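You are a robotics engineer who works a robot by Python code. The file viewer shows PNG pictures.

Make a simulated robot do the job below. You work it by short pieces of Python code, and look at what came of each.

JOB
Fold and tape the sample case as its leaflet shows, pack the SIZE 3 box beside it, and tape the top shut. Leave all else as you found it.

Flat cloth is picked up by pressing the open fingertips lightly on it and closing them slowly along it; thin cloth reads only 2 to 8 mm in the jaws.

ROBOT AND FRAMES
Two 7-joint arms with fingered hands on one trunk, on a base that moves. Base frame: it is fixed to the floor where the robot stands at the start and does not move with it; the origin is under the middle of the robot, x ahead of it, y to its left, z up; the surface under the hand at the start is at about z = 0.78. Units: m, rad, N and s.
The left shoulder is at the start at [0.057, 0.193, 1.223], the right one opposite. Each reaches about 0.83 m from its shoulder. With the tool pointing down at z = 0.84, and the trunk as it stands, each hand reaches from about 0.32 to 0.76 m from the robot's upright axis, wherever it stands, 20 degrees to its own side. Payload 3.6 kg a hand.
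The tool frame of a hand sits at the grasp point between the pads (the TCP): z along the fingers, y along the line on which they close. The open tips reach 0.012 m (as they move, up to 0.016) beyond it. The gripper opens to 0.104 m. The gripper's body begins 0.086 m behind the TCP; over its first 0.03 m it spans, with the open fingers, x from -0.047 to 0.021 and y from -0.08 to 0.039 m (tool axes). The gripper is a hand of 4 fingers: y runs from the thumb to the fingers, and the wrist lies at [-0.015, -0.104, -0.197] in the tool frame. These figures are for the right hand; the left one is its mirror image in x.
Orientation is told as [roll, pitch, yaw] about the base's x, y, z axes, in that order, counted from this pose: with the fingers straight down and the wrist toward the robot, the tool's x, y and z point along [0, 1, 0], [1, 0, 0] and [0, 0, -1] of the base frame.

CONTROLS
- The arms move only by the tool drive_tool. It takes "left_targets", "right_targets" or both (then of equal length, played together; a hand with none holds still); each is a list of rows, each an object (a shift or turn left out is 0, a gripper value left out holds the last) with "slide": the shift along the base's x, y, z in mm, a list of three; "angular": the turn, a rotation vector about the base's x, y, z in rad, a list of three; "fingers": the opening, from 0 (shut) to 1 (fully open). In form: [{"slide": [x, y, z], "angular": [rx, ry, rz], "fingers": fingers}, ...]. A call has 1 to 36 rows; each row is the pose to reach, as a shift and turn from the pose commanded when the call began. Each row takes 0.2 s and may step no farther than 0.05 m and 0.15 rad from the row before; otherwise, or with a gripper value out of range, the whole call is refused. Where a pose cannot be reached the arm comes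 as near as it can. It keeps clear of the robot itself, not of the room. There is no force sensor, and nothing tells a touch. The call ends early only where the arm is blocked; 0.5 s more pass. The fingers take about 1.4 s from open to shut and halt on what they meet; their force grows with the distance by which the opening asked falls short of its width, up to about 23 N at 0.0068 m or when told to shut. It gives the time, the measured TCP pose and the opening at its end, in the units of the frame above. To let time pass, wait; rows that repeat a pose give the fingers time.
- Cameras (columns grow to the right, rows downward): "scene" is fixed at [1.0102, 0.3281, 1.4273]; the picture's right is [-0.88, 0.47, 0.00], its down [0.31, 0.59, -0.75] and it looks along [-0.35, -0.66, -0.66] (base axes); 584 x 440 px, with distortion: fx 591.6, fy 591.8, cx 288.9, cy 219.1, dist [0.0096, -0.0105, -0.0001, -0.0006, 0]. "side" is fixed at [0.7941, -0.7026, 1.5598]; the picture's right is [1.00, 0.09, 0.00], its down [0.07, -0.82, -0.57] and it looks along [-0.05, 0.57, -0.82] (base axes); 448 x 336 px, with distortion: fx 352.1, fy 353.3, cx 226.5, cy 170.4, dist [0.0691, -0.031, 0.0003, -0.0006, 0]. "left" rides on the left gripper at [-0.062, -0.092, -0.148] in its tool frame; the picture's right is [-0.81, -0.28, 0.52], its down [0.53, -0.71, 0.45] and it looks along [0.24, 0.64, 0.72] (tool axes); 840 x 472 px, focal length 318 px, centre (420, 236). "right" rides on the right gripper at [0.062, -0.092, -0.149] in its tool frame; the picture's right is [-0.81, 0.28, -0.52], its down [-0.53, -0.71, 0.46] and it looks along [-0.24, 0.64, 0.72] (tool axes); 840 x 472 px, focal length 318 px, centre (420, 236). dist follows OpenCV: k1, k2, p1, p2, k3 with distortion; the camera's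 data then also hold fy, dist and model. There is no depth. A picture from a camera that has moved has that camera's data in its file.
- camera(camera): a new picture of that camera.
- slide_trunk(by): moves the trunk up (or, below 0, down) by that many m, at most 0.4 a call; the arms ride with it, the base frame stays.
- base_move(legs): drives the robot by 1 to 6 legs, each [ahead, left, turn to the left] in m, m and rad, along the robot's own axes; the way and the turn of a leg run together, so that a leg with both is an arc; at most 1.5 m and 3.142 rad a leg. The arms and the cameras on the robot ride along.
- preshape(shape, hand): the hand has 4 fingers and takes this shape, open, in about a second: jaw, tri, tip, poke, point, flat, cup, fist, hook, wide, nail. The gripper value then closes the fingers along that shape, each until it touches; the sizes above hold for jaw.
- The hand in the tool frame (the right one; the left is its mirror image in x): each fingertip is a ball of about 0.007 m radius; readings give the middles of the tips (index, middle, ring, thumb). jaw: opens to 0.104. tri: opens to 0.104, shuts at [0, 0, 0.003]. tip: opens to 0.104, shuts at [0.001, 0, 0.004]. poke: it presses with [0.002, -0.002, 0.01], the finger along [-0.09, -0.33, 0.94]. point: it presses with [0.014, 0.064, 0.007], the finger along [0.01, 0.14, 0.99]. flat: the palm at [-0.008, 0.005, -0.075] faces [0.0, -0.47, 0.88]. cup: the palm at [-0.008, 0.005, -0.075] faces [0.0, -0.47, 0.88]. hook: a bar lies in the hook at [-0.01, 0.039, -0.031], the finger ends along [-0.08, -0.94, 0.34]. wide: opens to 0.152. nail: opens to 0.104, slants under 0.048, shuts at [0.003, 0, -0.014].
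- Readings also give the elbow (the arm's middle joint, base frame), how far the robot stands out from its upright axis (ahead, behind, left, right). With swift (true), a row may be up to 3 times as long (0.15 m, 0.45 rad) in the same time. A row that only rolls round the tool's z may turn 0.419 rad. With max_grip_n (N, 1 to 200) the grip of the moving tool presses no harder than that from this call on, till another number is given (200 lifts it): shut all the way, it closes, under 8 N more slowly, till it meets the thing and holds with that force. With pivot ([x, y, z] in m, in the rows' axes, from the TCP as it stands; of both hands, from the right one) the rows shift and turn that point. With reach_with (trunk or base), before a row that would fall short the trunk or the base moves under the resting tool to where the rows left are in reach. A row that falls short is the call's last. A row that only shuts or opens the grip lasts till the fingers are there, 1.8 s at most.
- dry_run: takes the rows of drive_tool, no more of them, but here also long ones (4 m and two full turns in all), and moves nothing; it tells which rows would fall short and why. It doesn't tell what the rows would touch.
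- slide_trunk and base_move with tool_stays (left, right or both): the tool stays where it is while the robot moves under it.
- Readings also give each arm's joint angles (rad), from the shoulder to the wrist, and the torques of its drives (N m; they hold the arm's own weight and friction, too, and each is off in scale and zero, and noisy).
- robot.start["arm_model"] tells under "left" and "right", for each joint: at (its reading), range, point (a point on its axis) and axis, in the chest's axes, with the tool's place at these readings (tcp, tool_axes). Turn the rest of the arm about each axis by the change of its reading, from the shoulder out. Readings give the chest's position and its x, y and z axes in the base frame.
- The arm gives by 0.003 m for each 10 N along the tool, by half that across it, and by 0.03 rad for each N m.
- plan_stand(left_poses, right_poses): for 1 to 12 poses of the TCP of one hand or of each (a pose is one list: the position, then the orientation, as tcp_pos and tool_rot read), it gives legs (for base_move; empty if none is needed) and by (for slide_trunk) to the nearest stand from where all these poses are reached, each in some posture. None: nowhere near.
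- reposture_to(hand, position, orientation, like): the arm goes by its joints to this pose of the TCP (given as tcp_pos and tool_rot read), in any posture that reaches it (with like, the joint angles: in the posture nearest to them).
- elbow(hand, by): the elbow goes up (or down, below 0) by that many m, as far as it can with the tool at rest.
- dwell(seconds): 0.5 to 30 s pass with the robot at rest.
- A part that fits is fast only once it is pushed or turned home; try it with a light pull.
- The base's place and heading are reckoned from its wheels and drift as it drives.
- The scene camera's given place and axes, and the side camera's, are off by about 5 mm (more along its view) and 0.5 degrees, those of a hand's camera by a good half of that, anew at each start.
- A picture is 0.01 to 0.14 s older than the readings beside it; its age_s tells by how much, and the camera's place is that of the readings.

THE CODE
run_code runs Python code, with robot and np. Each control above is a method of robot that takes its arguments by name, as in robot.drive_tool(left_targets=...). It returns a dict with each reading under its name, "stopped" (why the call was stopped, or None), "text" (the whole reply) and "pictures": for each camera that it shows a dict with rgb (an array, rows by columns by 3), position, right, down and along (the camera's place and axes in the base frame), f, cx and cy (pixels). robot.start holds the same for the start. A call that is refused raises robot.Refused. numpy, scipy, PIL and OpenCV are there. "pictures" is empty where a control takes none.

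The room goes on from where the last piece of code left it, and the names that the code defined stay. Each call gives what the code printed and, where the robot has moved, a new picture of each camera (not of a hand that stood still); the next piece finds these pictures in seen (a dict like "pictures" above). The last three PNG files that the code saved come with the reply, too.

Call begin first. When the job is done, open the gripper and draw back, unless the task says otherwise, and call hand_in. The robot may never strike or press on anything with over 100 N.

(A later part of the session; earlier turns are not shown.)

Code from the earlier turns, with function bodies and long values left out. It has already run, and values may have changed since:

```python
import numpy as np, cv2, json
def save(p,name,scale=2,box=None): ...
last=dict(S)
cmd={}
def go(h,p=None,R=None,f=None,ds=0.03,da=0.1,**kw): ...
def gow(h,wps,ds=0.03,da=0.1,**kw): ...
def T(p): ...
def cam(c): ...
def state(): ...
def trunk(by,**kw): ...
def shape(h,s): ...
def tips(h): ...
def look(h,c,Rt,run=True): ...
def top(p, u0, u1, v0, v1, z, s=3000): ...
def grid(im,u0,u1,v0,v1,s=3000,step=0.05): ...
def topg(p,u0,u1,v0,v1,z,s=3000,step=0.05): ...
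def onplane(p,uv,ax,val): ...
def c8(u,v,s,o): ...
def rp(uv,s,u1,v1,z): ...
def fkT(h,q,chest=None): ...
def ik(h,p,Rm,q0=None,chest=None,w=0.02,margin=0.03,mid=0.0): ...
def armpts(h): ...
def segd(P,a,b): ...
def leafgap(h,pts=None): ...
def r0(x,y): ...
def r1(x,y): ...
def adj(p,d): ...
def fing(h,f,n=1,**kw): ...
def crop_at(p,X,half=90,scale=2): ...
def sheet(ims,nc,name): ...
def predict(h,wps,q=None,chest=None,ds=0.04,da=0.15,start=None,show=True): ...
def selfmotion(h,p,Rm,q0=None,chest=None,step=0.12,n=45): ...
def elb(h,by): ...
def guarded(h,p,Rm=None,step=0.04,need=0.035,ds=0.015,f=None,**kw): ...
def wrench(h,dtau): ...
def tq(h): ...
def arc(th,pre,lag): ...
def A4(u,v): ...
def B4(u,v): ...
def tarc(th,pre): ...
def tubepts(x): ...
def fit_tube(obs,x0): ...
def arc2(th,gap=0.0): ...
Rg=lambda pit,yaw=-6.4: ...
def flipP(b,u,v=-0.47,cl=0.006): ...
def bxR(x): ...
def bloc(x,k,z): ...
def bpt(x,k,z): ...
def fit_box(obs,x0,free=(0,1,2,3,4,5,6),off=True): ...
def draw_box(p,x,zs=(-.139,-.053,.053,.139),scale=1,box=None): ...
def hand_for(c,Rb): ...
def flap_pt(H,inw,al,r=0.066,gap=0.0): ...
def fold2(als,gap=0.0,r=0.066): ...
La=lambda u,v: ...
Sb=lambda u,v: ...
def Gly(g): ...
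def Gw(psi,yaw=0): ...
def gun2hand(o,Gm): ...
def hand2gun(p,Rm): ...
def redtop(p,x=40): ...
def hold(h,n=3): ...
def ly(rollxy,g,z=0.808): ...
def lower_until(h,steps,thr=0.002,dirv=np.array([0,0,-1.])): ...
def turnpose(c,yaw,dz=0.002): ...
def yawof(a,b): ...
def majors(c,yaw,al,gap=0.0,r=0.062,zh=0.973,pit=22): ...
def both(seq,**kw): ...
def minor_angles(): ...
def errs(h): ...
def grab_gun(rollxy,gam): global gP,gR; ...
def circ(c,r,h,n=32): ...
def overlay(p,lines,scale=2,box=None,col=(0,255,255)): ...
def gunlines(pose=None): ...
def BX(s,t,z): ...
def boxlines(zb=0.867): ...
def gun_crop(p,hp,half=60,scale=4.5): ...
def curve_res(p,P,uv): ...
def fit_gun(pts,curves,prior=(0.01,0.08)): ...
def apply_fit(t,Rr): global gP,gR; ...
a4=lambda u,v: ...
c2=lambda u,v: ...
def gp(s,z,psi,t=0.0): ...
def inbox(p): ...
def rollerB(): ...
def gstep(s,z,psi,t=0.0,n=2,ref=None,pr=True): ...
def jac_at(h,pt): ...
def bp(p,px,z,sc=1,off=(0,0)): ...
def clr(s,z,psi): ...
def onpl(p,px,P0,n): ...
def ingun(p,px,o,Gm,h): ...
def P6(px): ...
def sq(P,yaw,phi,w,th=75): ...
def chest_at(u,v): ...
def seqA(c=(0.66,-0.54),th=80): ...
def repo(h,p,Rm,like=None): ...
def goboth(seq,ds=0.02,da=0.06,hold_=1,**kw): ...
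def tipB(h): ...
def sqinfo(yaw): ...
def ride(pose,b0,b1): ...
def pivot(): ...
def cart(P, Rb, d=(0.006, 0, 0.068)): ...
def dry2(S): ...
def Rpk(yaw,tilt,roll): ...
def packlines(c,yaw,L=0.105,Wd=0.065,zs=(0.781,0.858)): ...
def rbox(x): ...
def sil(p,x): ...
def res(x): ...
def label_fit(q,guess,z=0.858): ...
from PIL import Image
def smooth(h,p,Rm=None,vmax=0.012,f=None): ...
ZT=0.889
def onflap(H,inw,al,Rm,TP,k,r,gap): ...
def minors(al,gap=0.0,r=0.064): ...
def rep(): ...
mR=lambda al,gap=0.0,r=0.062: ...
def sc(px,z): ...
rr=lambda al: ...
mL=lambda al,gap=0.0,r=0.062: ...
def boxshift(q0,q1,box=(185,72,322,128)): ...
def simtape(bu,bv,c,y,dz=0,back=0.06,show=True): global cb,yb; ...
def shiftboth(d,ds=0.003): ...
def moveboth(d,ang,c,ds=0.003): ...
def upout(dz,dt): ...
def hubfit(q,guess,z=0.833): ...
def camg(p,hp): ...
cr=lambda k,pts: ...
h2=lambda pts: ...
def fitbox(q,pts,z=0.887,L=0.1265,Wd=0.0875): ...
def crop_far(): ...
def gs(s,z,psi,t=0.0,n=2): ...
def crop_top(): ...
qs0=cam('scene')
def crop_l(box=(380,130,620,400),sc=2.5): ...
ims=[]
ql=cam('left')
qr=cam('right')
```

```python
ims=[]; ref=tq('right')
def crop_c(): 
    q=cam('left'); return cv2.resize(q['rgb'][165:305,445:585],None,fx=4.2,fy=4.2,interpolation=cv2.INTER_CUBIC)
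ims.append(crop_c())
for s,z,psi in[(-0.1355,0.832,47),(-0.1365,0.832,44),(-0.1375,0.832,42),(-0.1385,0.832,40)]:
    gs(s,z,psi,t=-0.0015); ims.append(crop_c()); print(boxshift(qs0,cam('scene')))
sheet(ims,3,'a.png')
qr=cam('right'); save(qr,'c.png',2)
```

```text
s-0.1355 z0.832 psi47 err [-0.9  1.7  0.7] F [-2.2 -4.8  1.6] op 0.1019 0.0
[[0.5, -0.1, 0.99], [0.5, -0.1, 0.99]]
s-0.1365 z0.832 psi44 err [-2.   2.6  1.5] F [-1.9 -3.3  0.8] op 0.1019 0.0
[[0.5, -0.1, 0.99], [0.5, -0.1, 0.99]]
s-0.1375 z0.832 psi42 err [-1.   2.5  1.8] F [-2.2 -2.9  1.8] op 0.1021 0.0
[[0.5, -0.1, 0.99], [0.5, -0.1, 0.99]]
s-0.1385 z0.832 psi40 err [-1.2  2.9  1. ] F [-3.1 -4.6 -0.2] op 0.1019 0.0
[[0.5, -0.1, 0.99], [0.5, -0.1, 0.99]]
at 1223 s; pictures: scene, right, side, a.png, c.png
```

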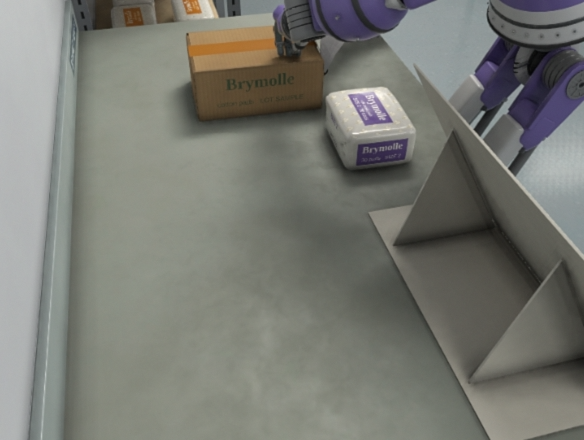

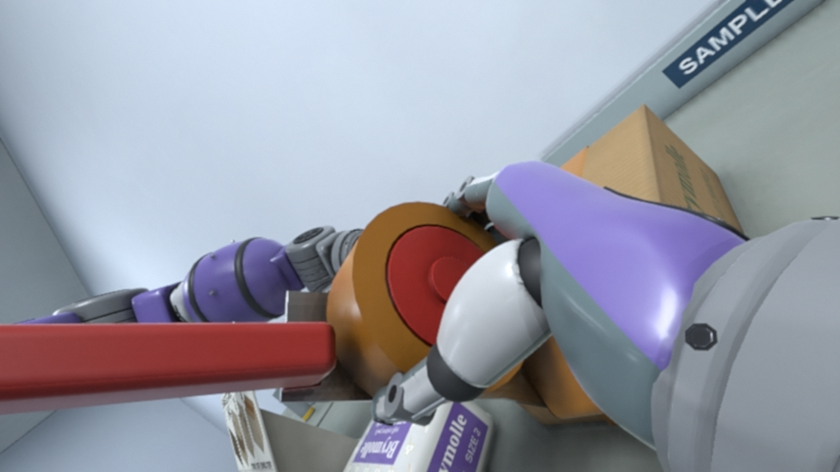

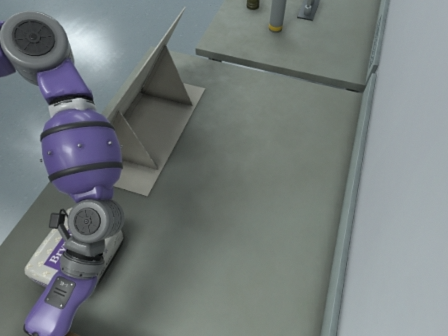

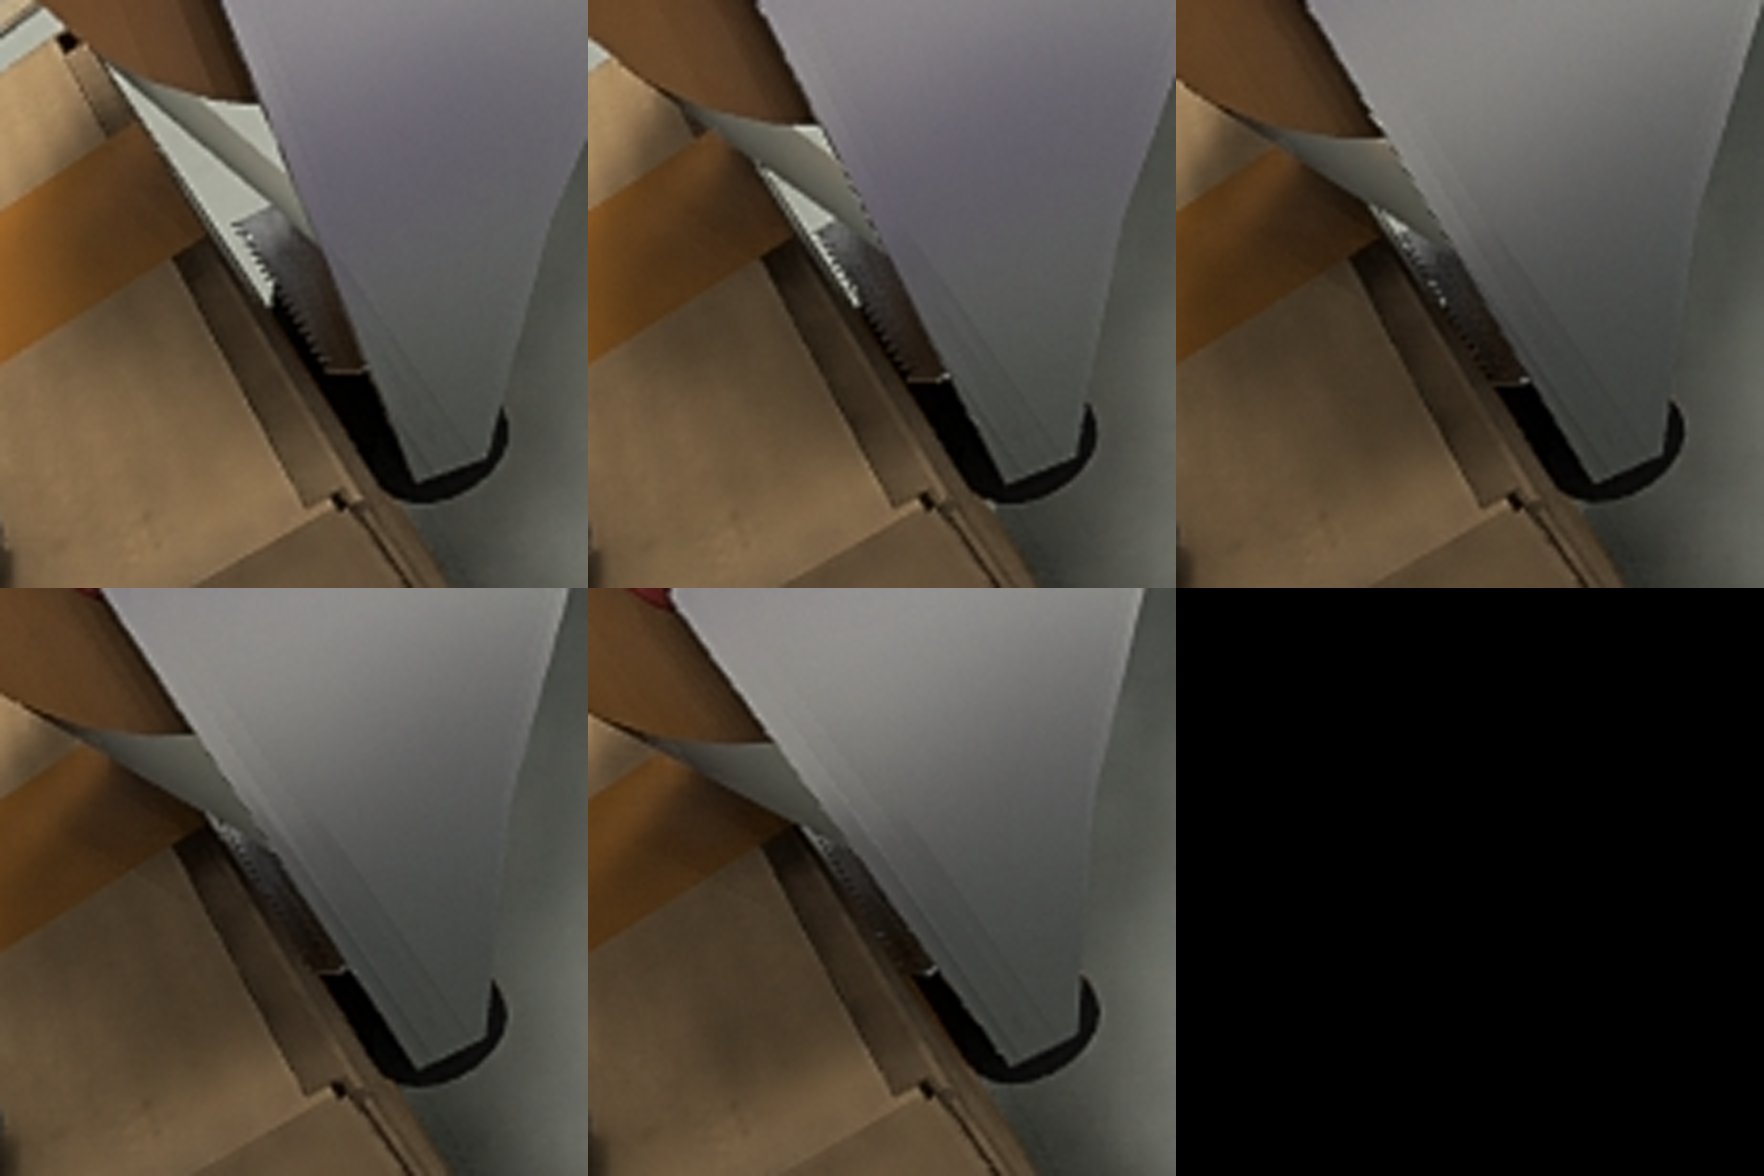

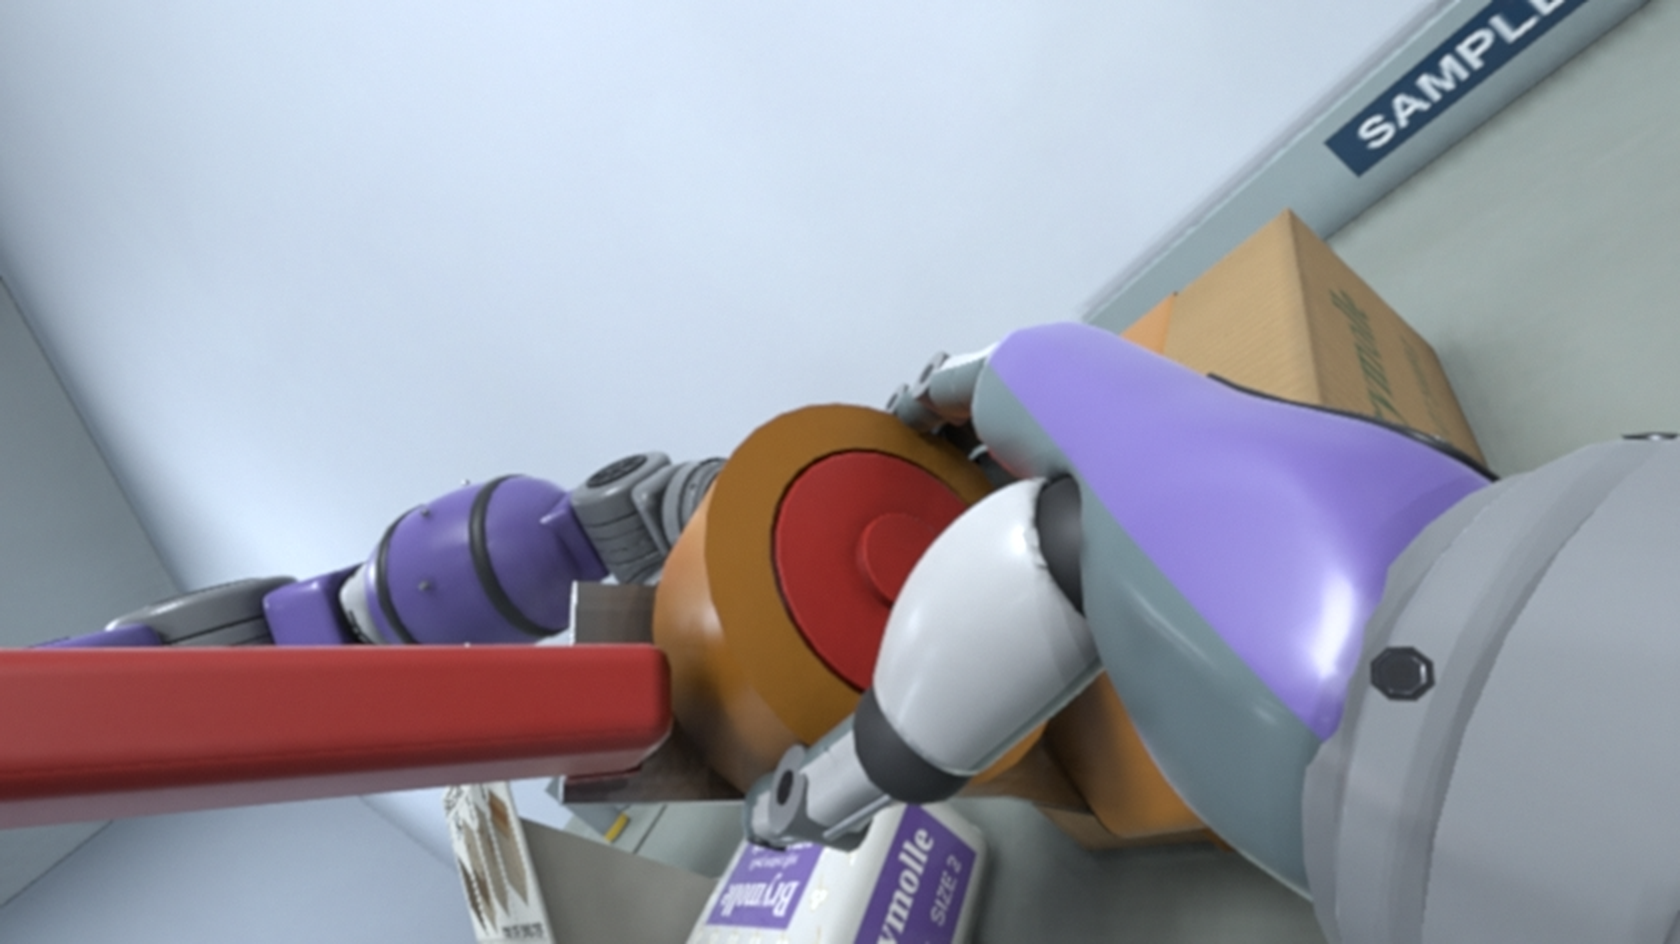

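```python
ims=[]
for s,z,psi in[(-0.137,0.832,39.5),(-0.137,0.828,39.5),(-0.143,0.828,43),(-0.149,0.829,46)]:
    gs(s,z,psi,t=-0.0015,n=3); ims.append(crop_c()); print(boxshift(qs0,cam('scene')))
sheet(ims,2,'a.png')
qr=cam('right'); save(qr,'c.png',2)
```

```text
s-0.1370 z0.832 psi40 err [-2.   1.3  1.5] F [-1.  -4.  -0.2] op 0.1019 0.0
[[0.5, -0.1, 0.99], [0.5, -0.1, 0.99]]
s-0.1370 z0.828 psi40 err [-1.8  0.6  1.8] F [-1.  -4.5 -1.5] op 0.1016 0.0
[[0.5, -0.1, 0.99], [0.5, -0.1, 0.99]]
s-0.1430 z0.828 psi43 err [0.8 1.7 2.8] F [-5.6 -2.9  1. ] op 0.1021 0.0
[[0.5, -0.1, 0.99], [0.5, -0.1, 0.99]]
s-0.1490 z0.829 psi46 err [0.9 0.3 3.8] F [-8.  -3.5  0.3] op 0.1013 0.0
[[0.5, -0.1, 0.99], [0.5, -0.1, 0.99]]
at 1227 s; pictures: scene, right, side, a.png, c.png
```

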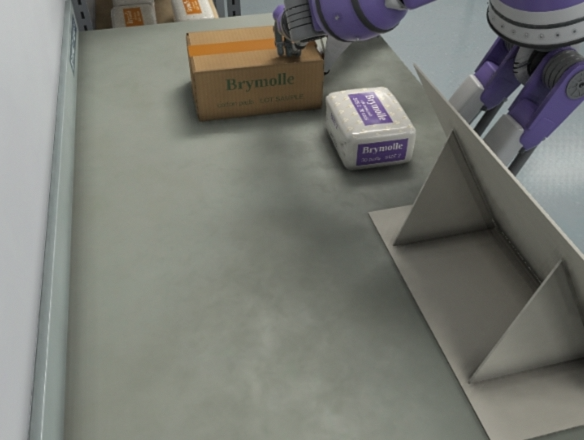

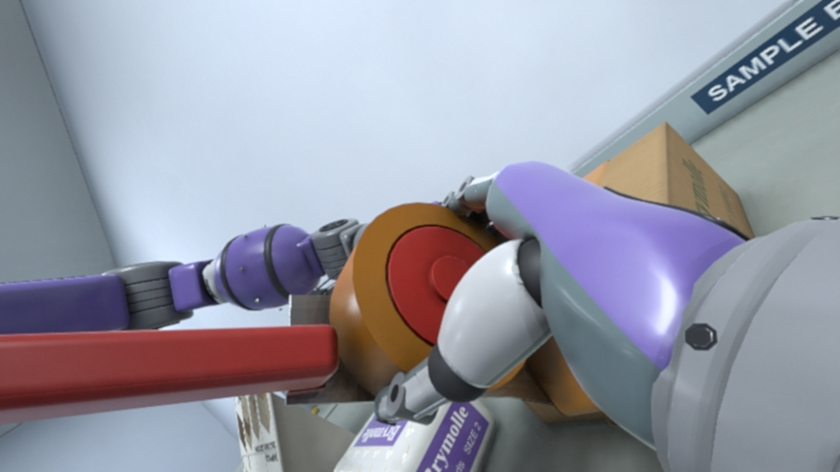

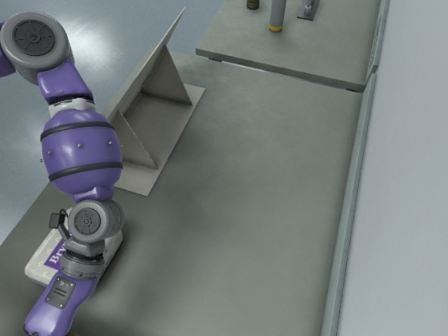

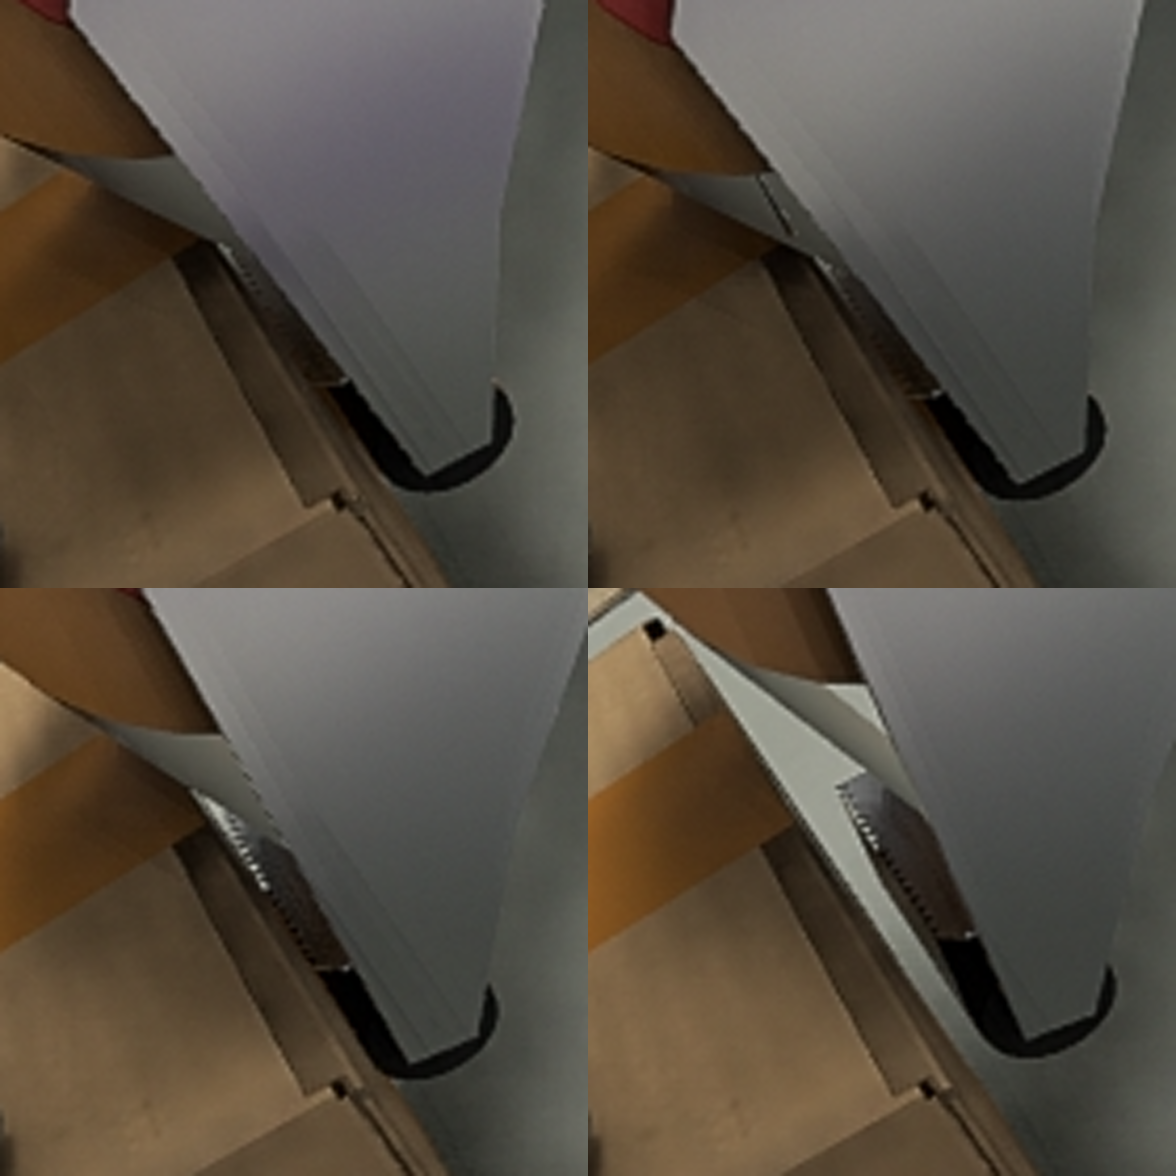

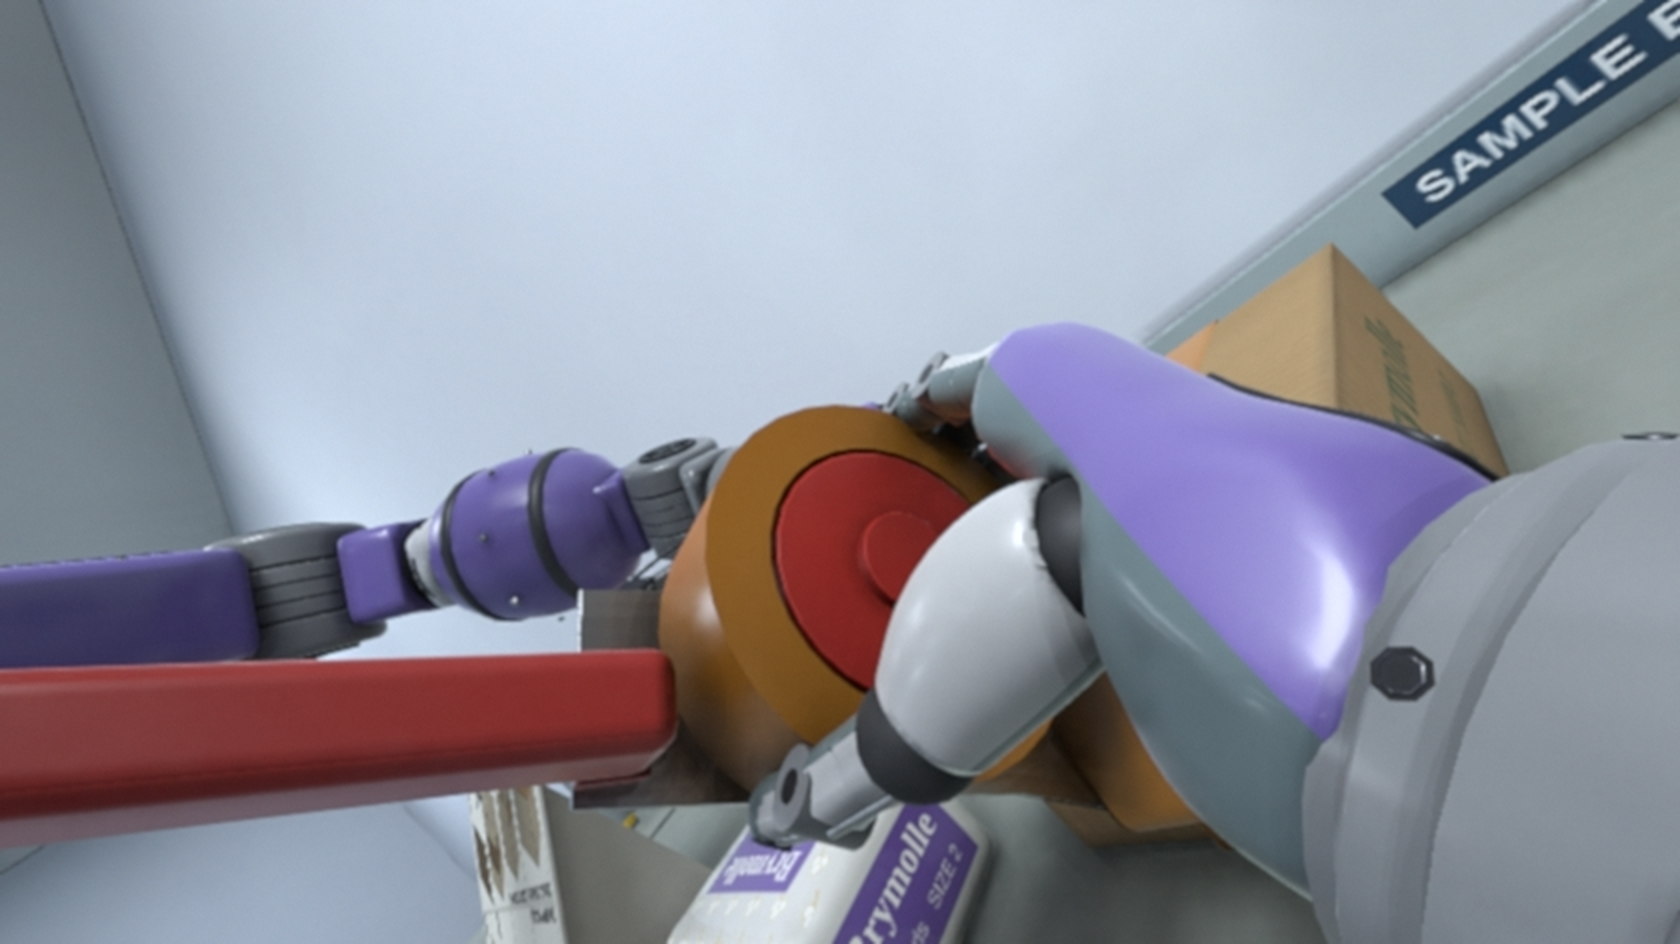

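```python
ims=[]
for s,z,psi in[(-0.158,0.831,46),(-0.175,0.84,44)]:
    gs(s,z,psi,t=-0.0015,n=2); q=cam('left'); ims.append(cv2.resize(q['rgb'][130:330,440:680],None,fx=3.5,fy=3.5,interpolation=cv2.INTER_CUBIC)); print(boxshift(qs0,cam('scene')))
sheet(ims,2,'a.png')
qr=cam('right'); save(qr,'c.png',2)
```

```text
s-0.1580 z0.831 psi46 err [1.8 0.7 4.2] F [-7.2 -0.7 -0.4] op 0.1014 0.0
[[0.5, -0.1, 0.99], [0.5, -0.1, 0.99]]
s-0.1750 z0.840 psi44 err [2.8 1.9 4.1] F [-11.1  -4.2   0.5] op 0.1011 0.0
[[0.5, -0.1, 0.99], [0.5, -0.1, 0.99]]
at 1229 s; pictures: scene, right, side, a.png, c.png
```

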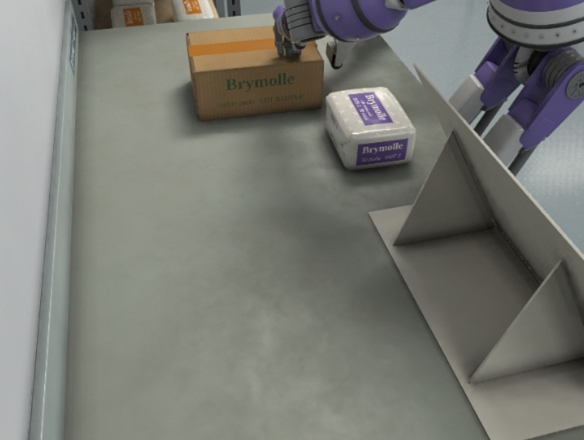

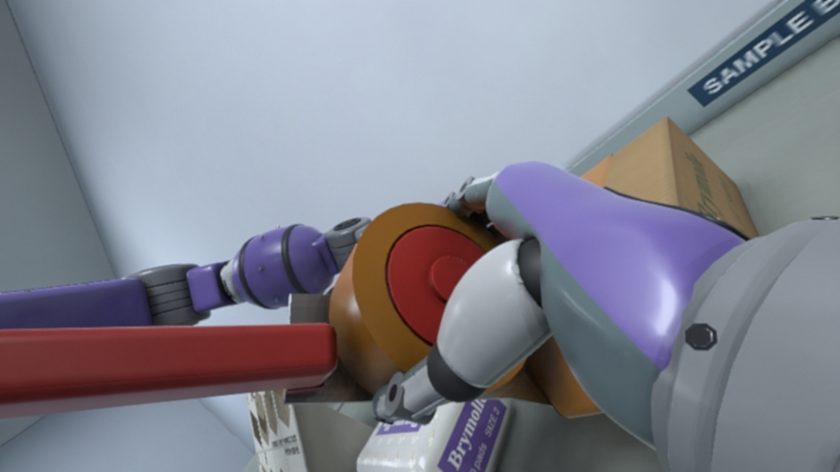

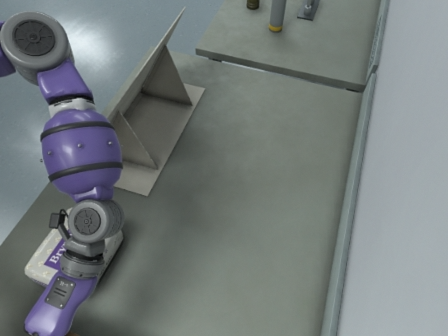

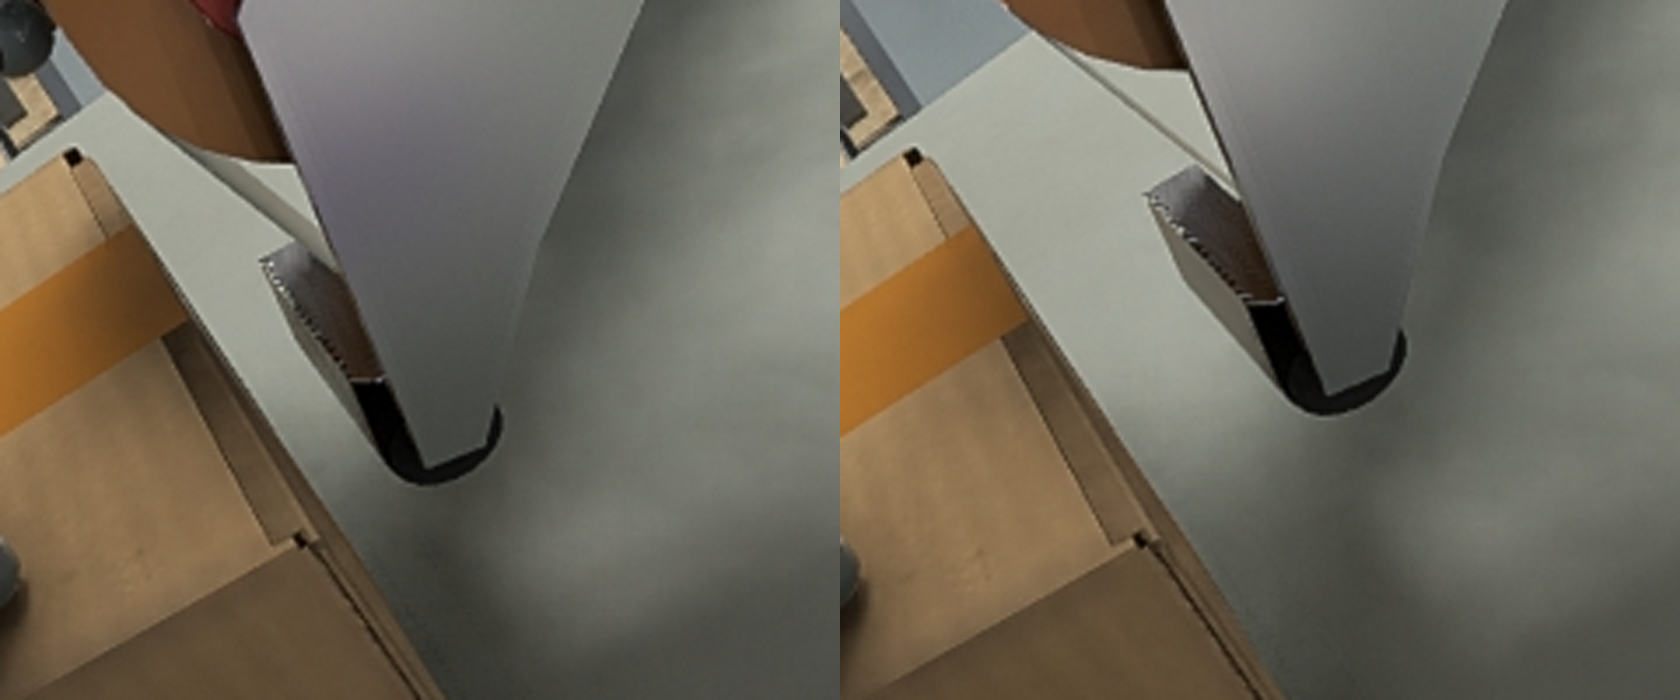

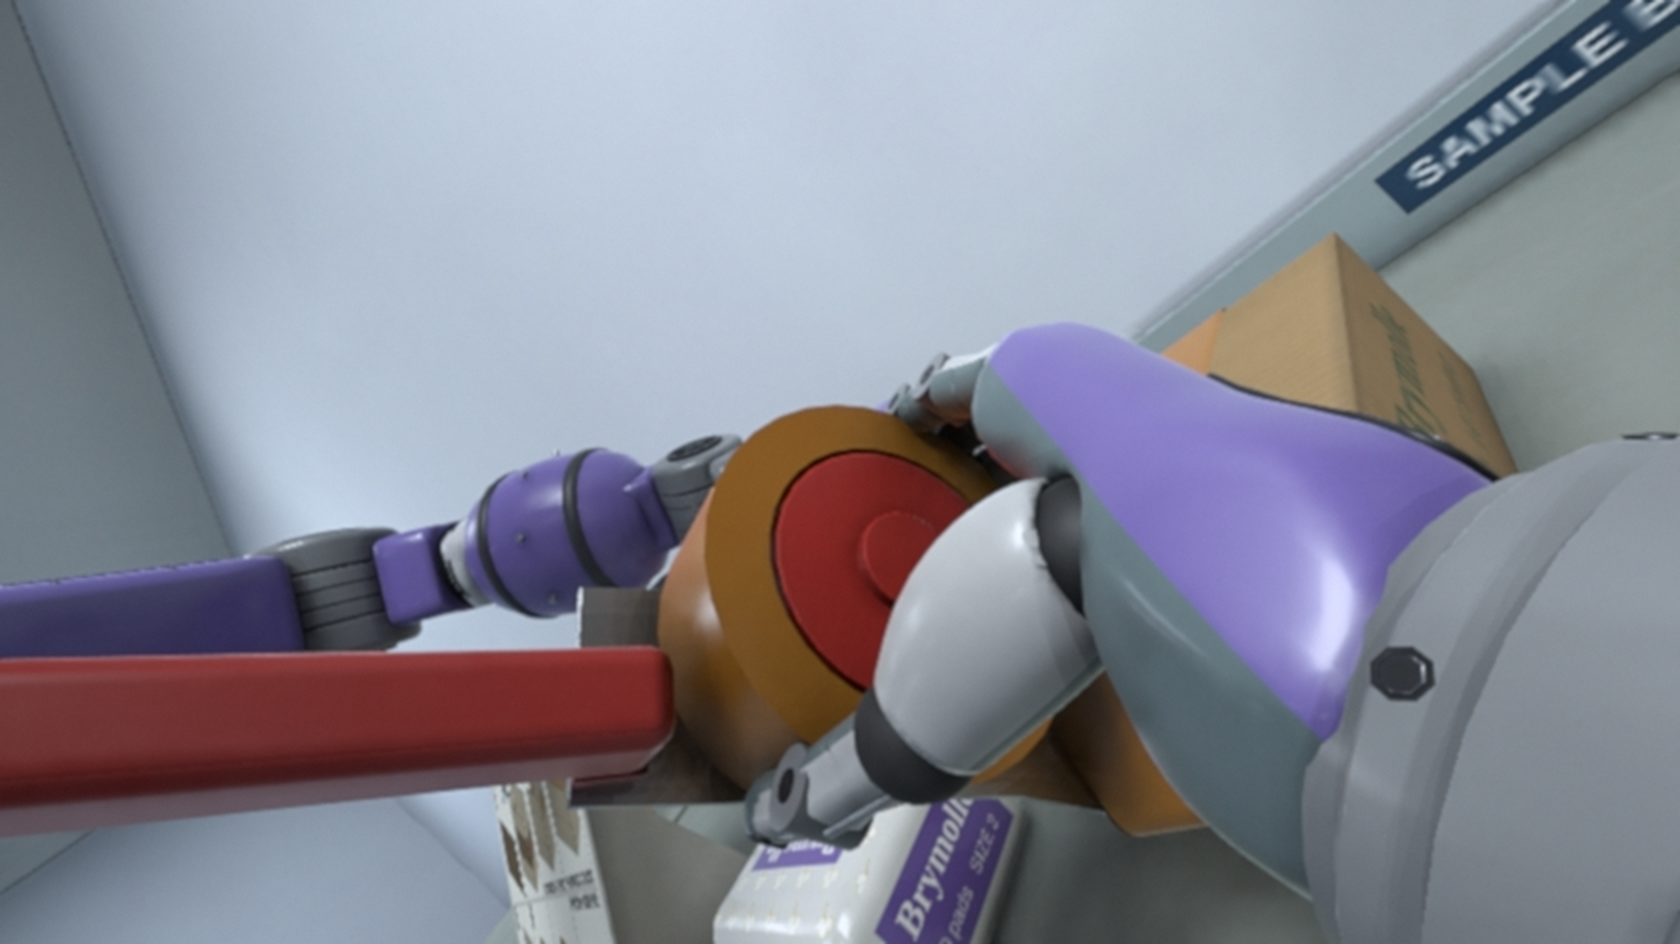

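```python
wp=[gp(-0.17,0.93,32,-0.02),gun2hand([0.62,-0.64,0.95],Gw(32)),gun2hand([0.72,-0.70,0.95],Gw(38))]
predict('right',wp); gow('right',wp,ds=0.02,da=0.08)
go('left',cmd['left'][0]+[0,0,0.025],ds=0.008)
guarded('left',[0.66,-0.47,1.0],Rpk(0,0,0),need=0.03,ds=0.02)
ql=cam('left'); qs=cam('scene'); save(ql,'a.png',2); save(qs,'c.png',4,(120,0,380,150))
```

```text
right [ 0.5278 -0.5444  1.0544] err 0.000 q [ 0.17  1.06 -0.51  2.35  0.77  0.17  1.47] el [ 0.23 -0.95  1.07] wr [ 0.42 -0.74  1.02] leaf [0.613 0.551 0.362 0.544]
right [ 0.6096 -0.6361  1.0744] err 0.000 q [ 0.61  1.32 -0.78  2.06  0.61  0.45  1.98] el [ 0.28 -0.98  1.15] wr [ 0.5  -0.83  1.04] leaf [0.613 0.587 0.398 0.579]
right [ 0.6967 -0.6961  1.0726] err 0.000 q [ 0.94  1.17 -0.94  1.6   0.29  0.7   2.32] el [ 0.33 -0.96  1.13] wr [ 0.59 -0.89  1.03] leaf [0.613 0.67  0.493 0.659]
right at [ 0.6975 -0.6952  1.0753] err mm [0.9 0.9 2.7] deg [ 0.2 -0.1  0.3] op 0.1012
left at [ 0.6358 -0.4628  0.923 ] err mm [ 2.  -1.7  3. ] deg [ 0.3 -0.1 -0.2] op 0.0
left at [ 0.6612 -0.4701  1.0027] gap [0.19  0.181 0.264 0.253] q [ 2.19  0.57 -2.05  1.66  2.27 -0.73 -0.87]
at 1238 s; pictures: scene, right, left, side, a.png, c.png
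```

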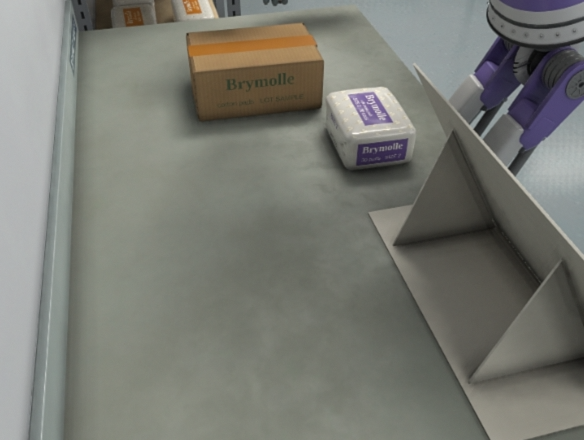

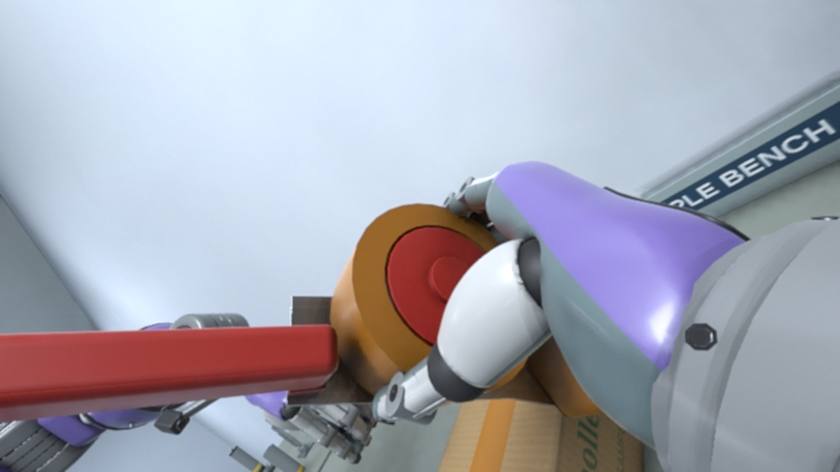

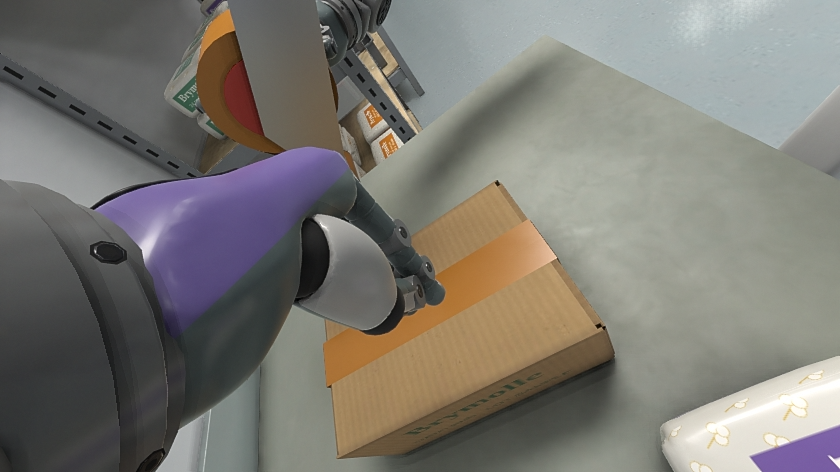

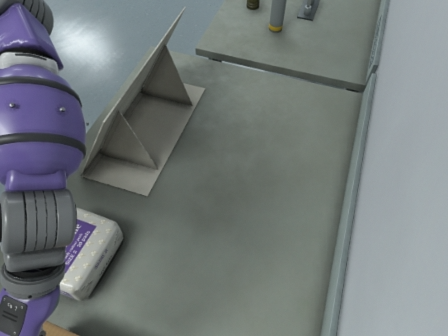

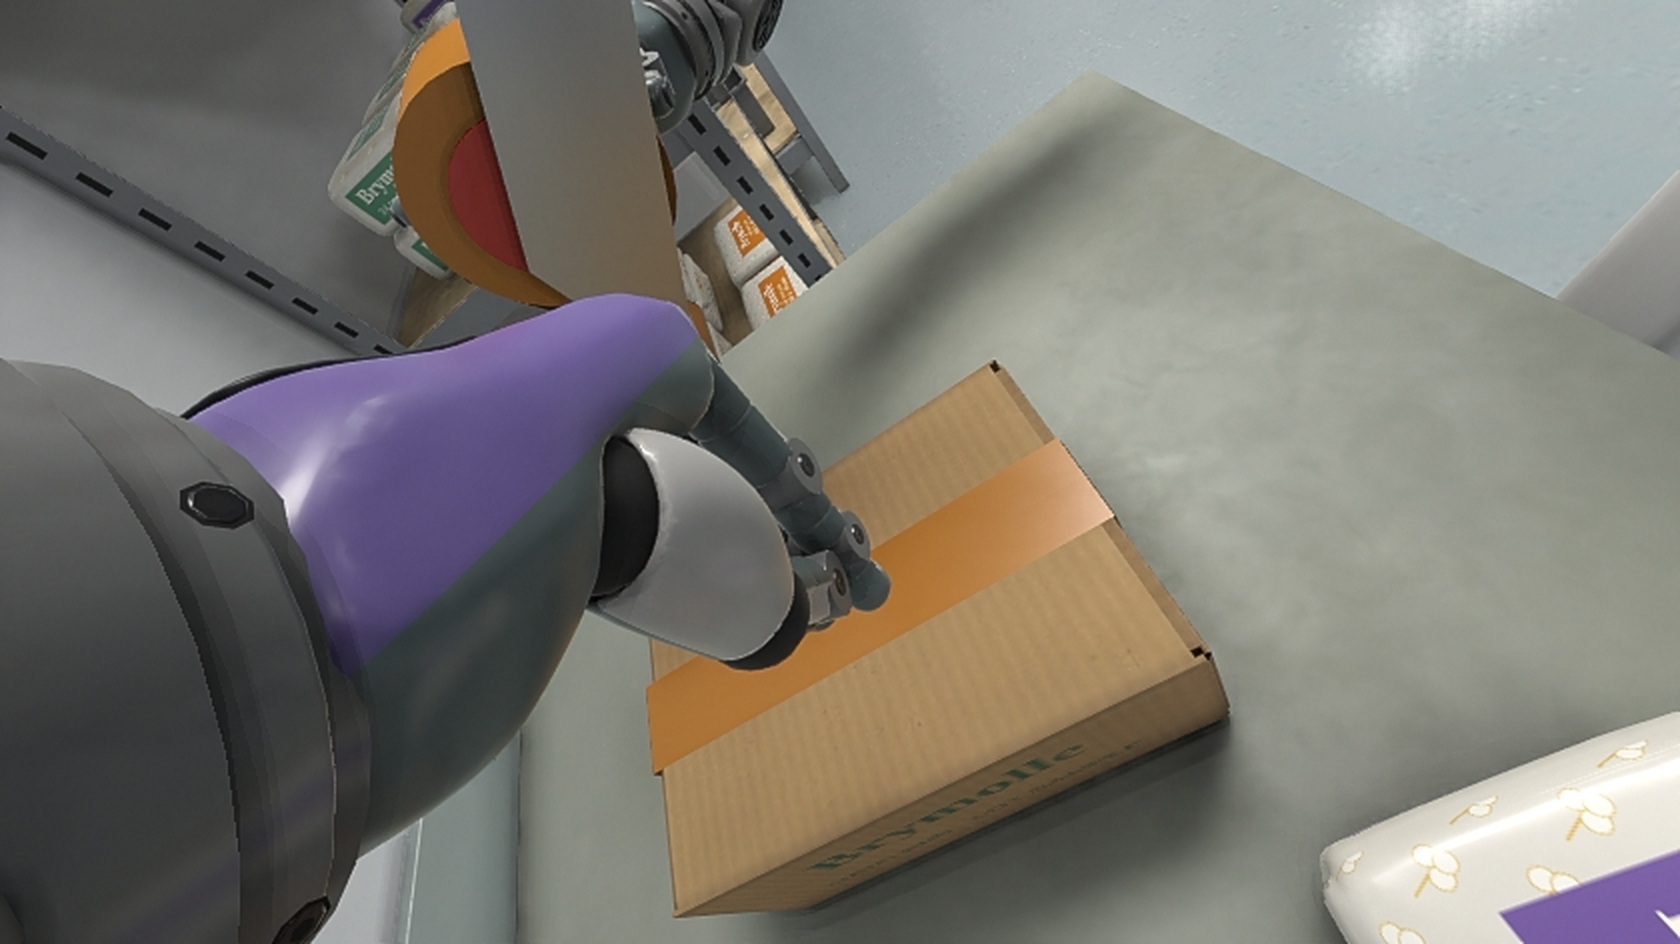

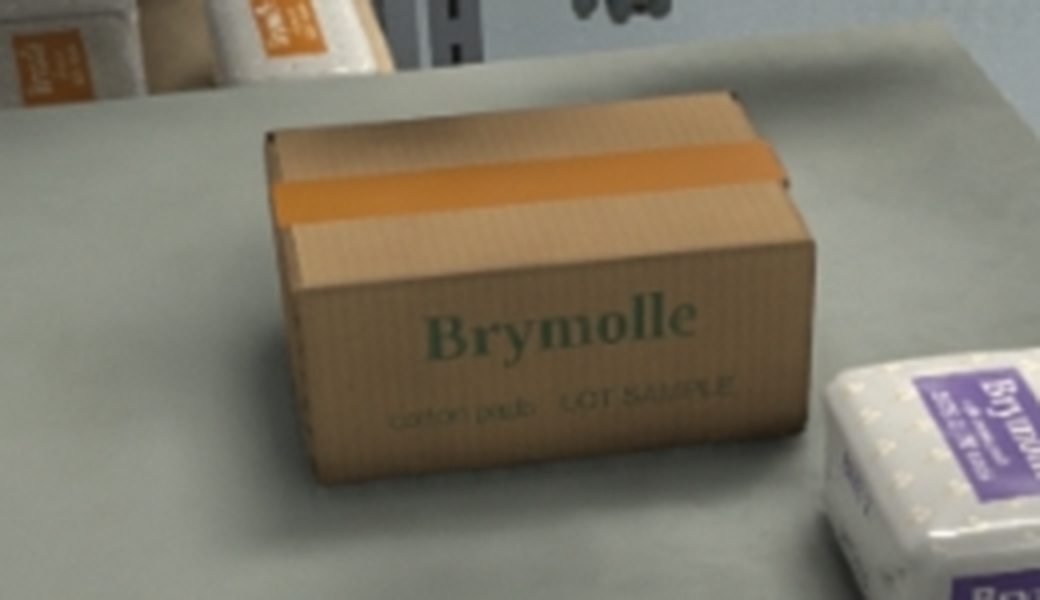

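```python
for c in ['scene','side','left','right']:
    p=cam(c)
    globals()['p_'+c]=p
save(p_scene,'a.png',2)
save(p_side,'b.png',2)
save(p_right,'c.png',1.5)
```

```text
at 1238 s; pictures: a.png, b.png, c.png
```

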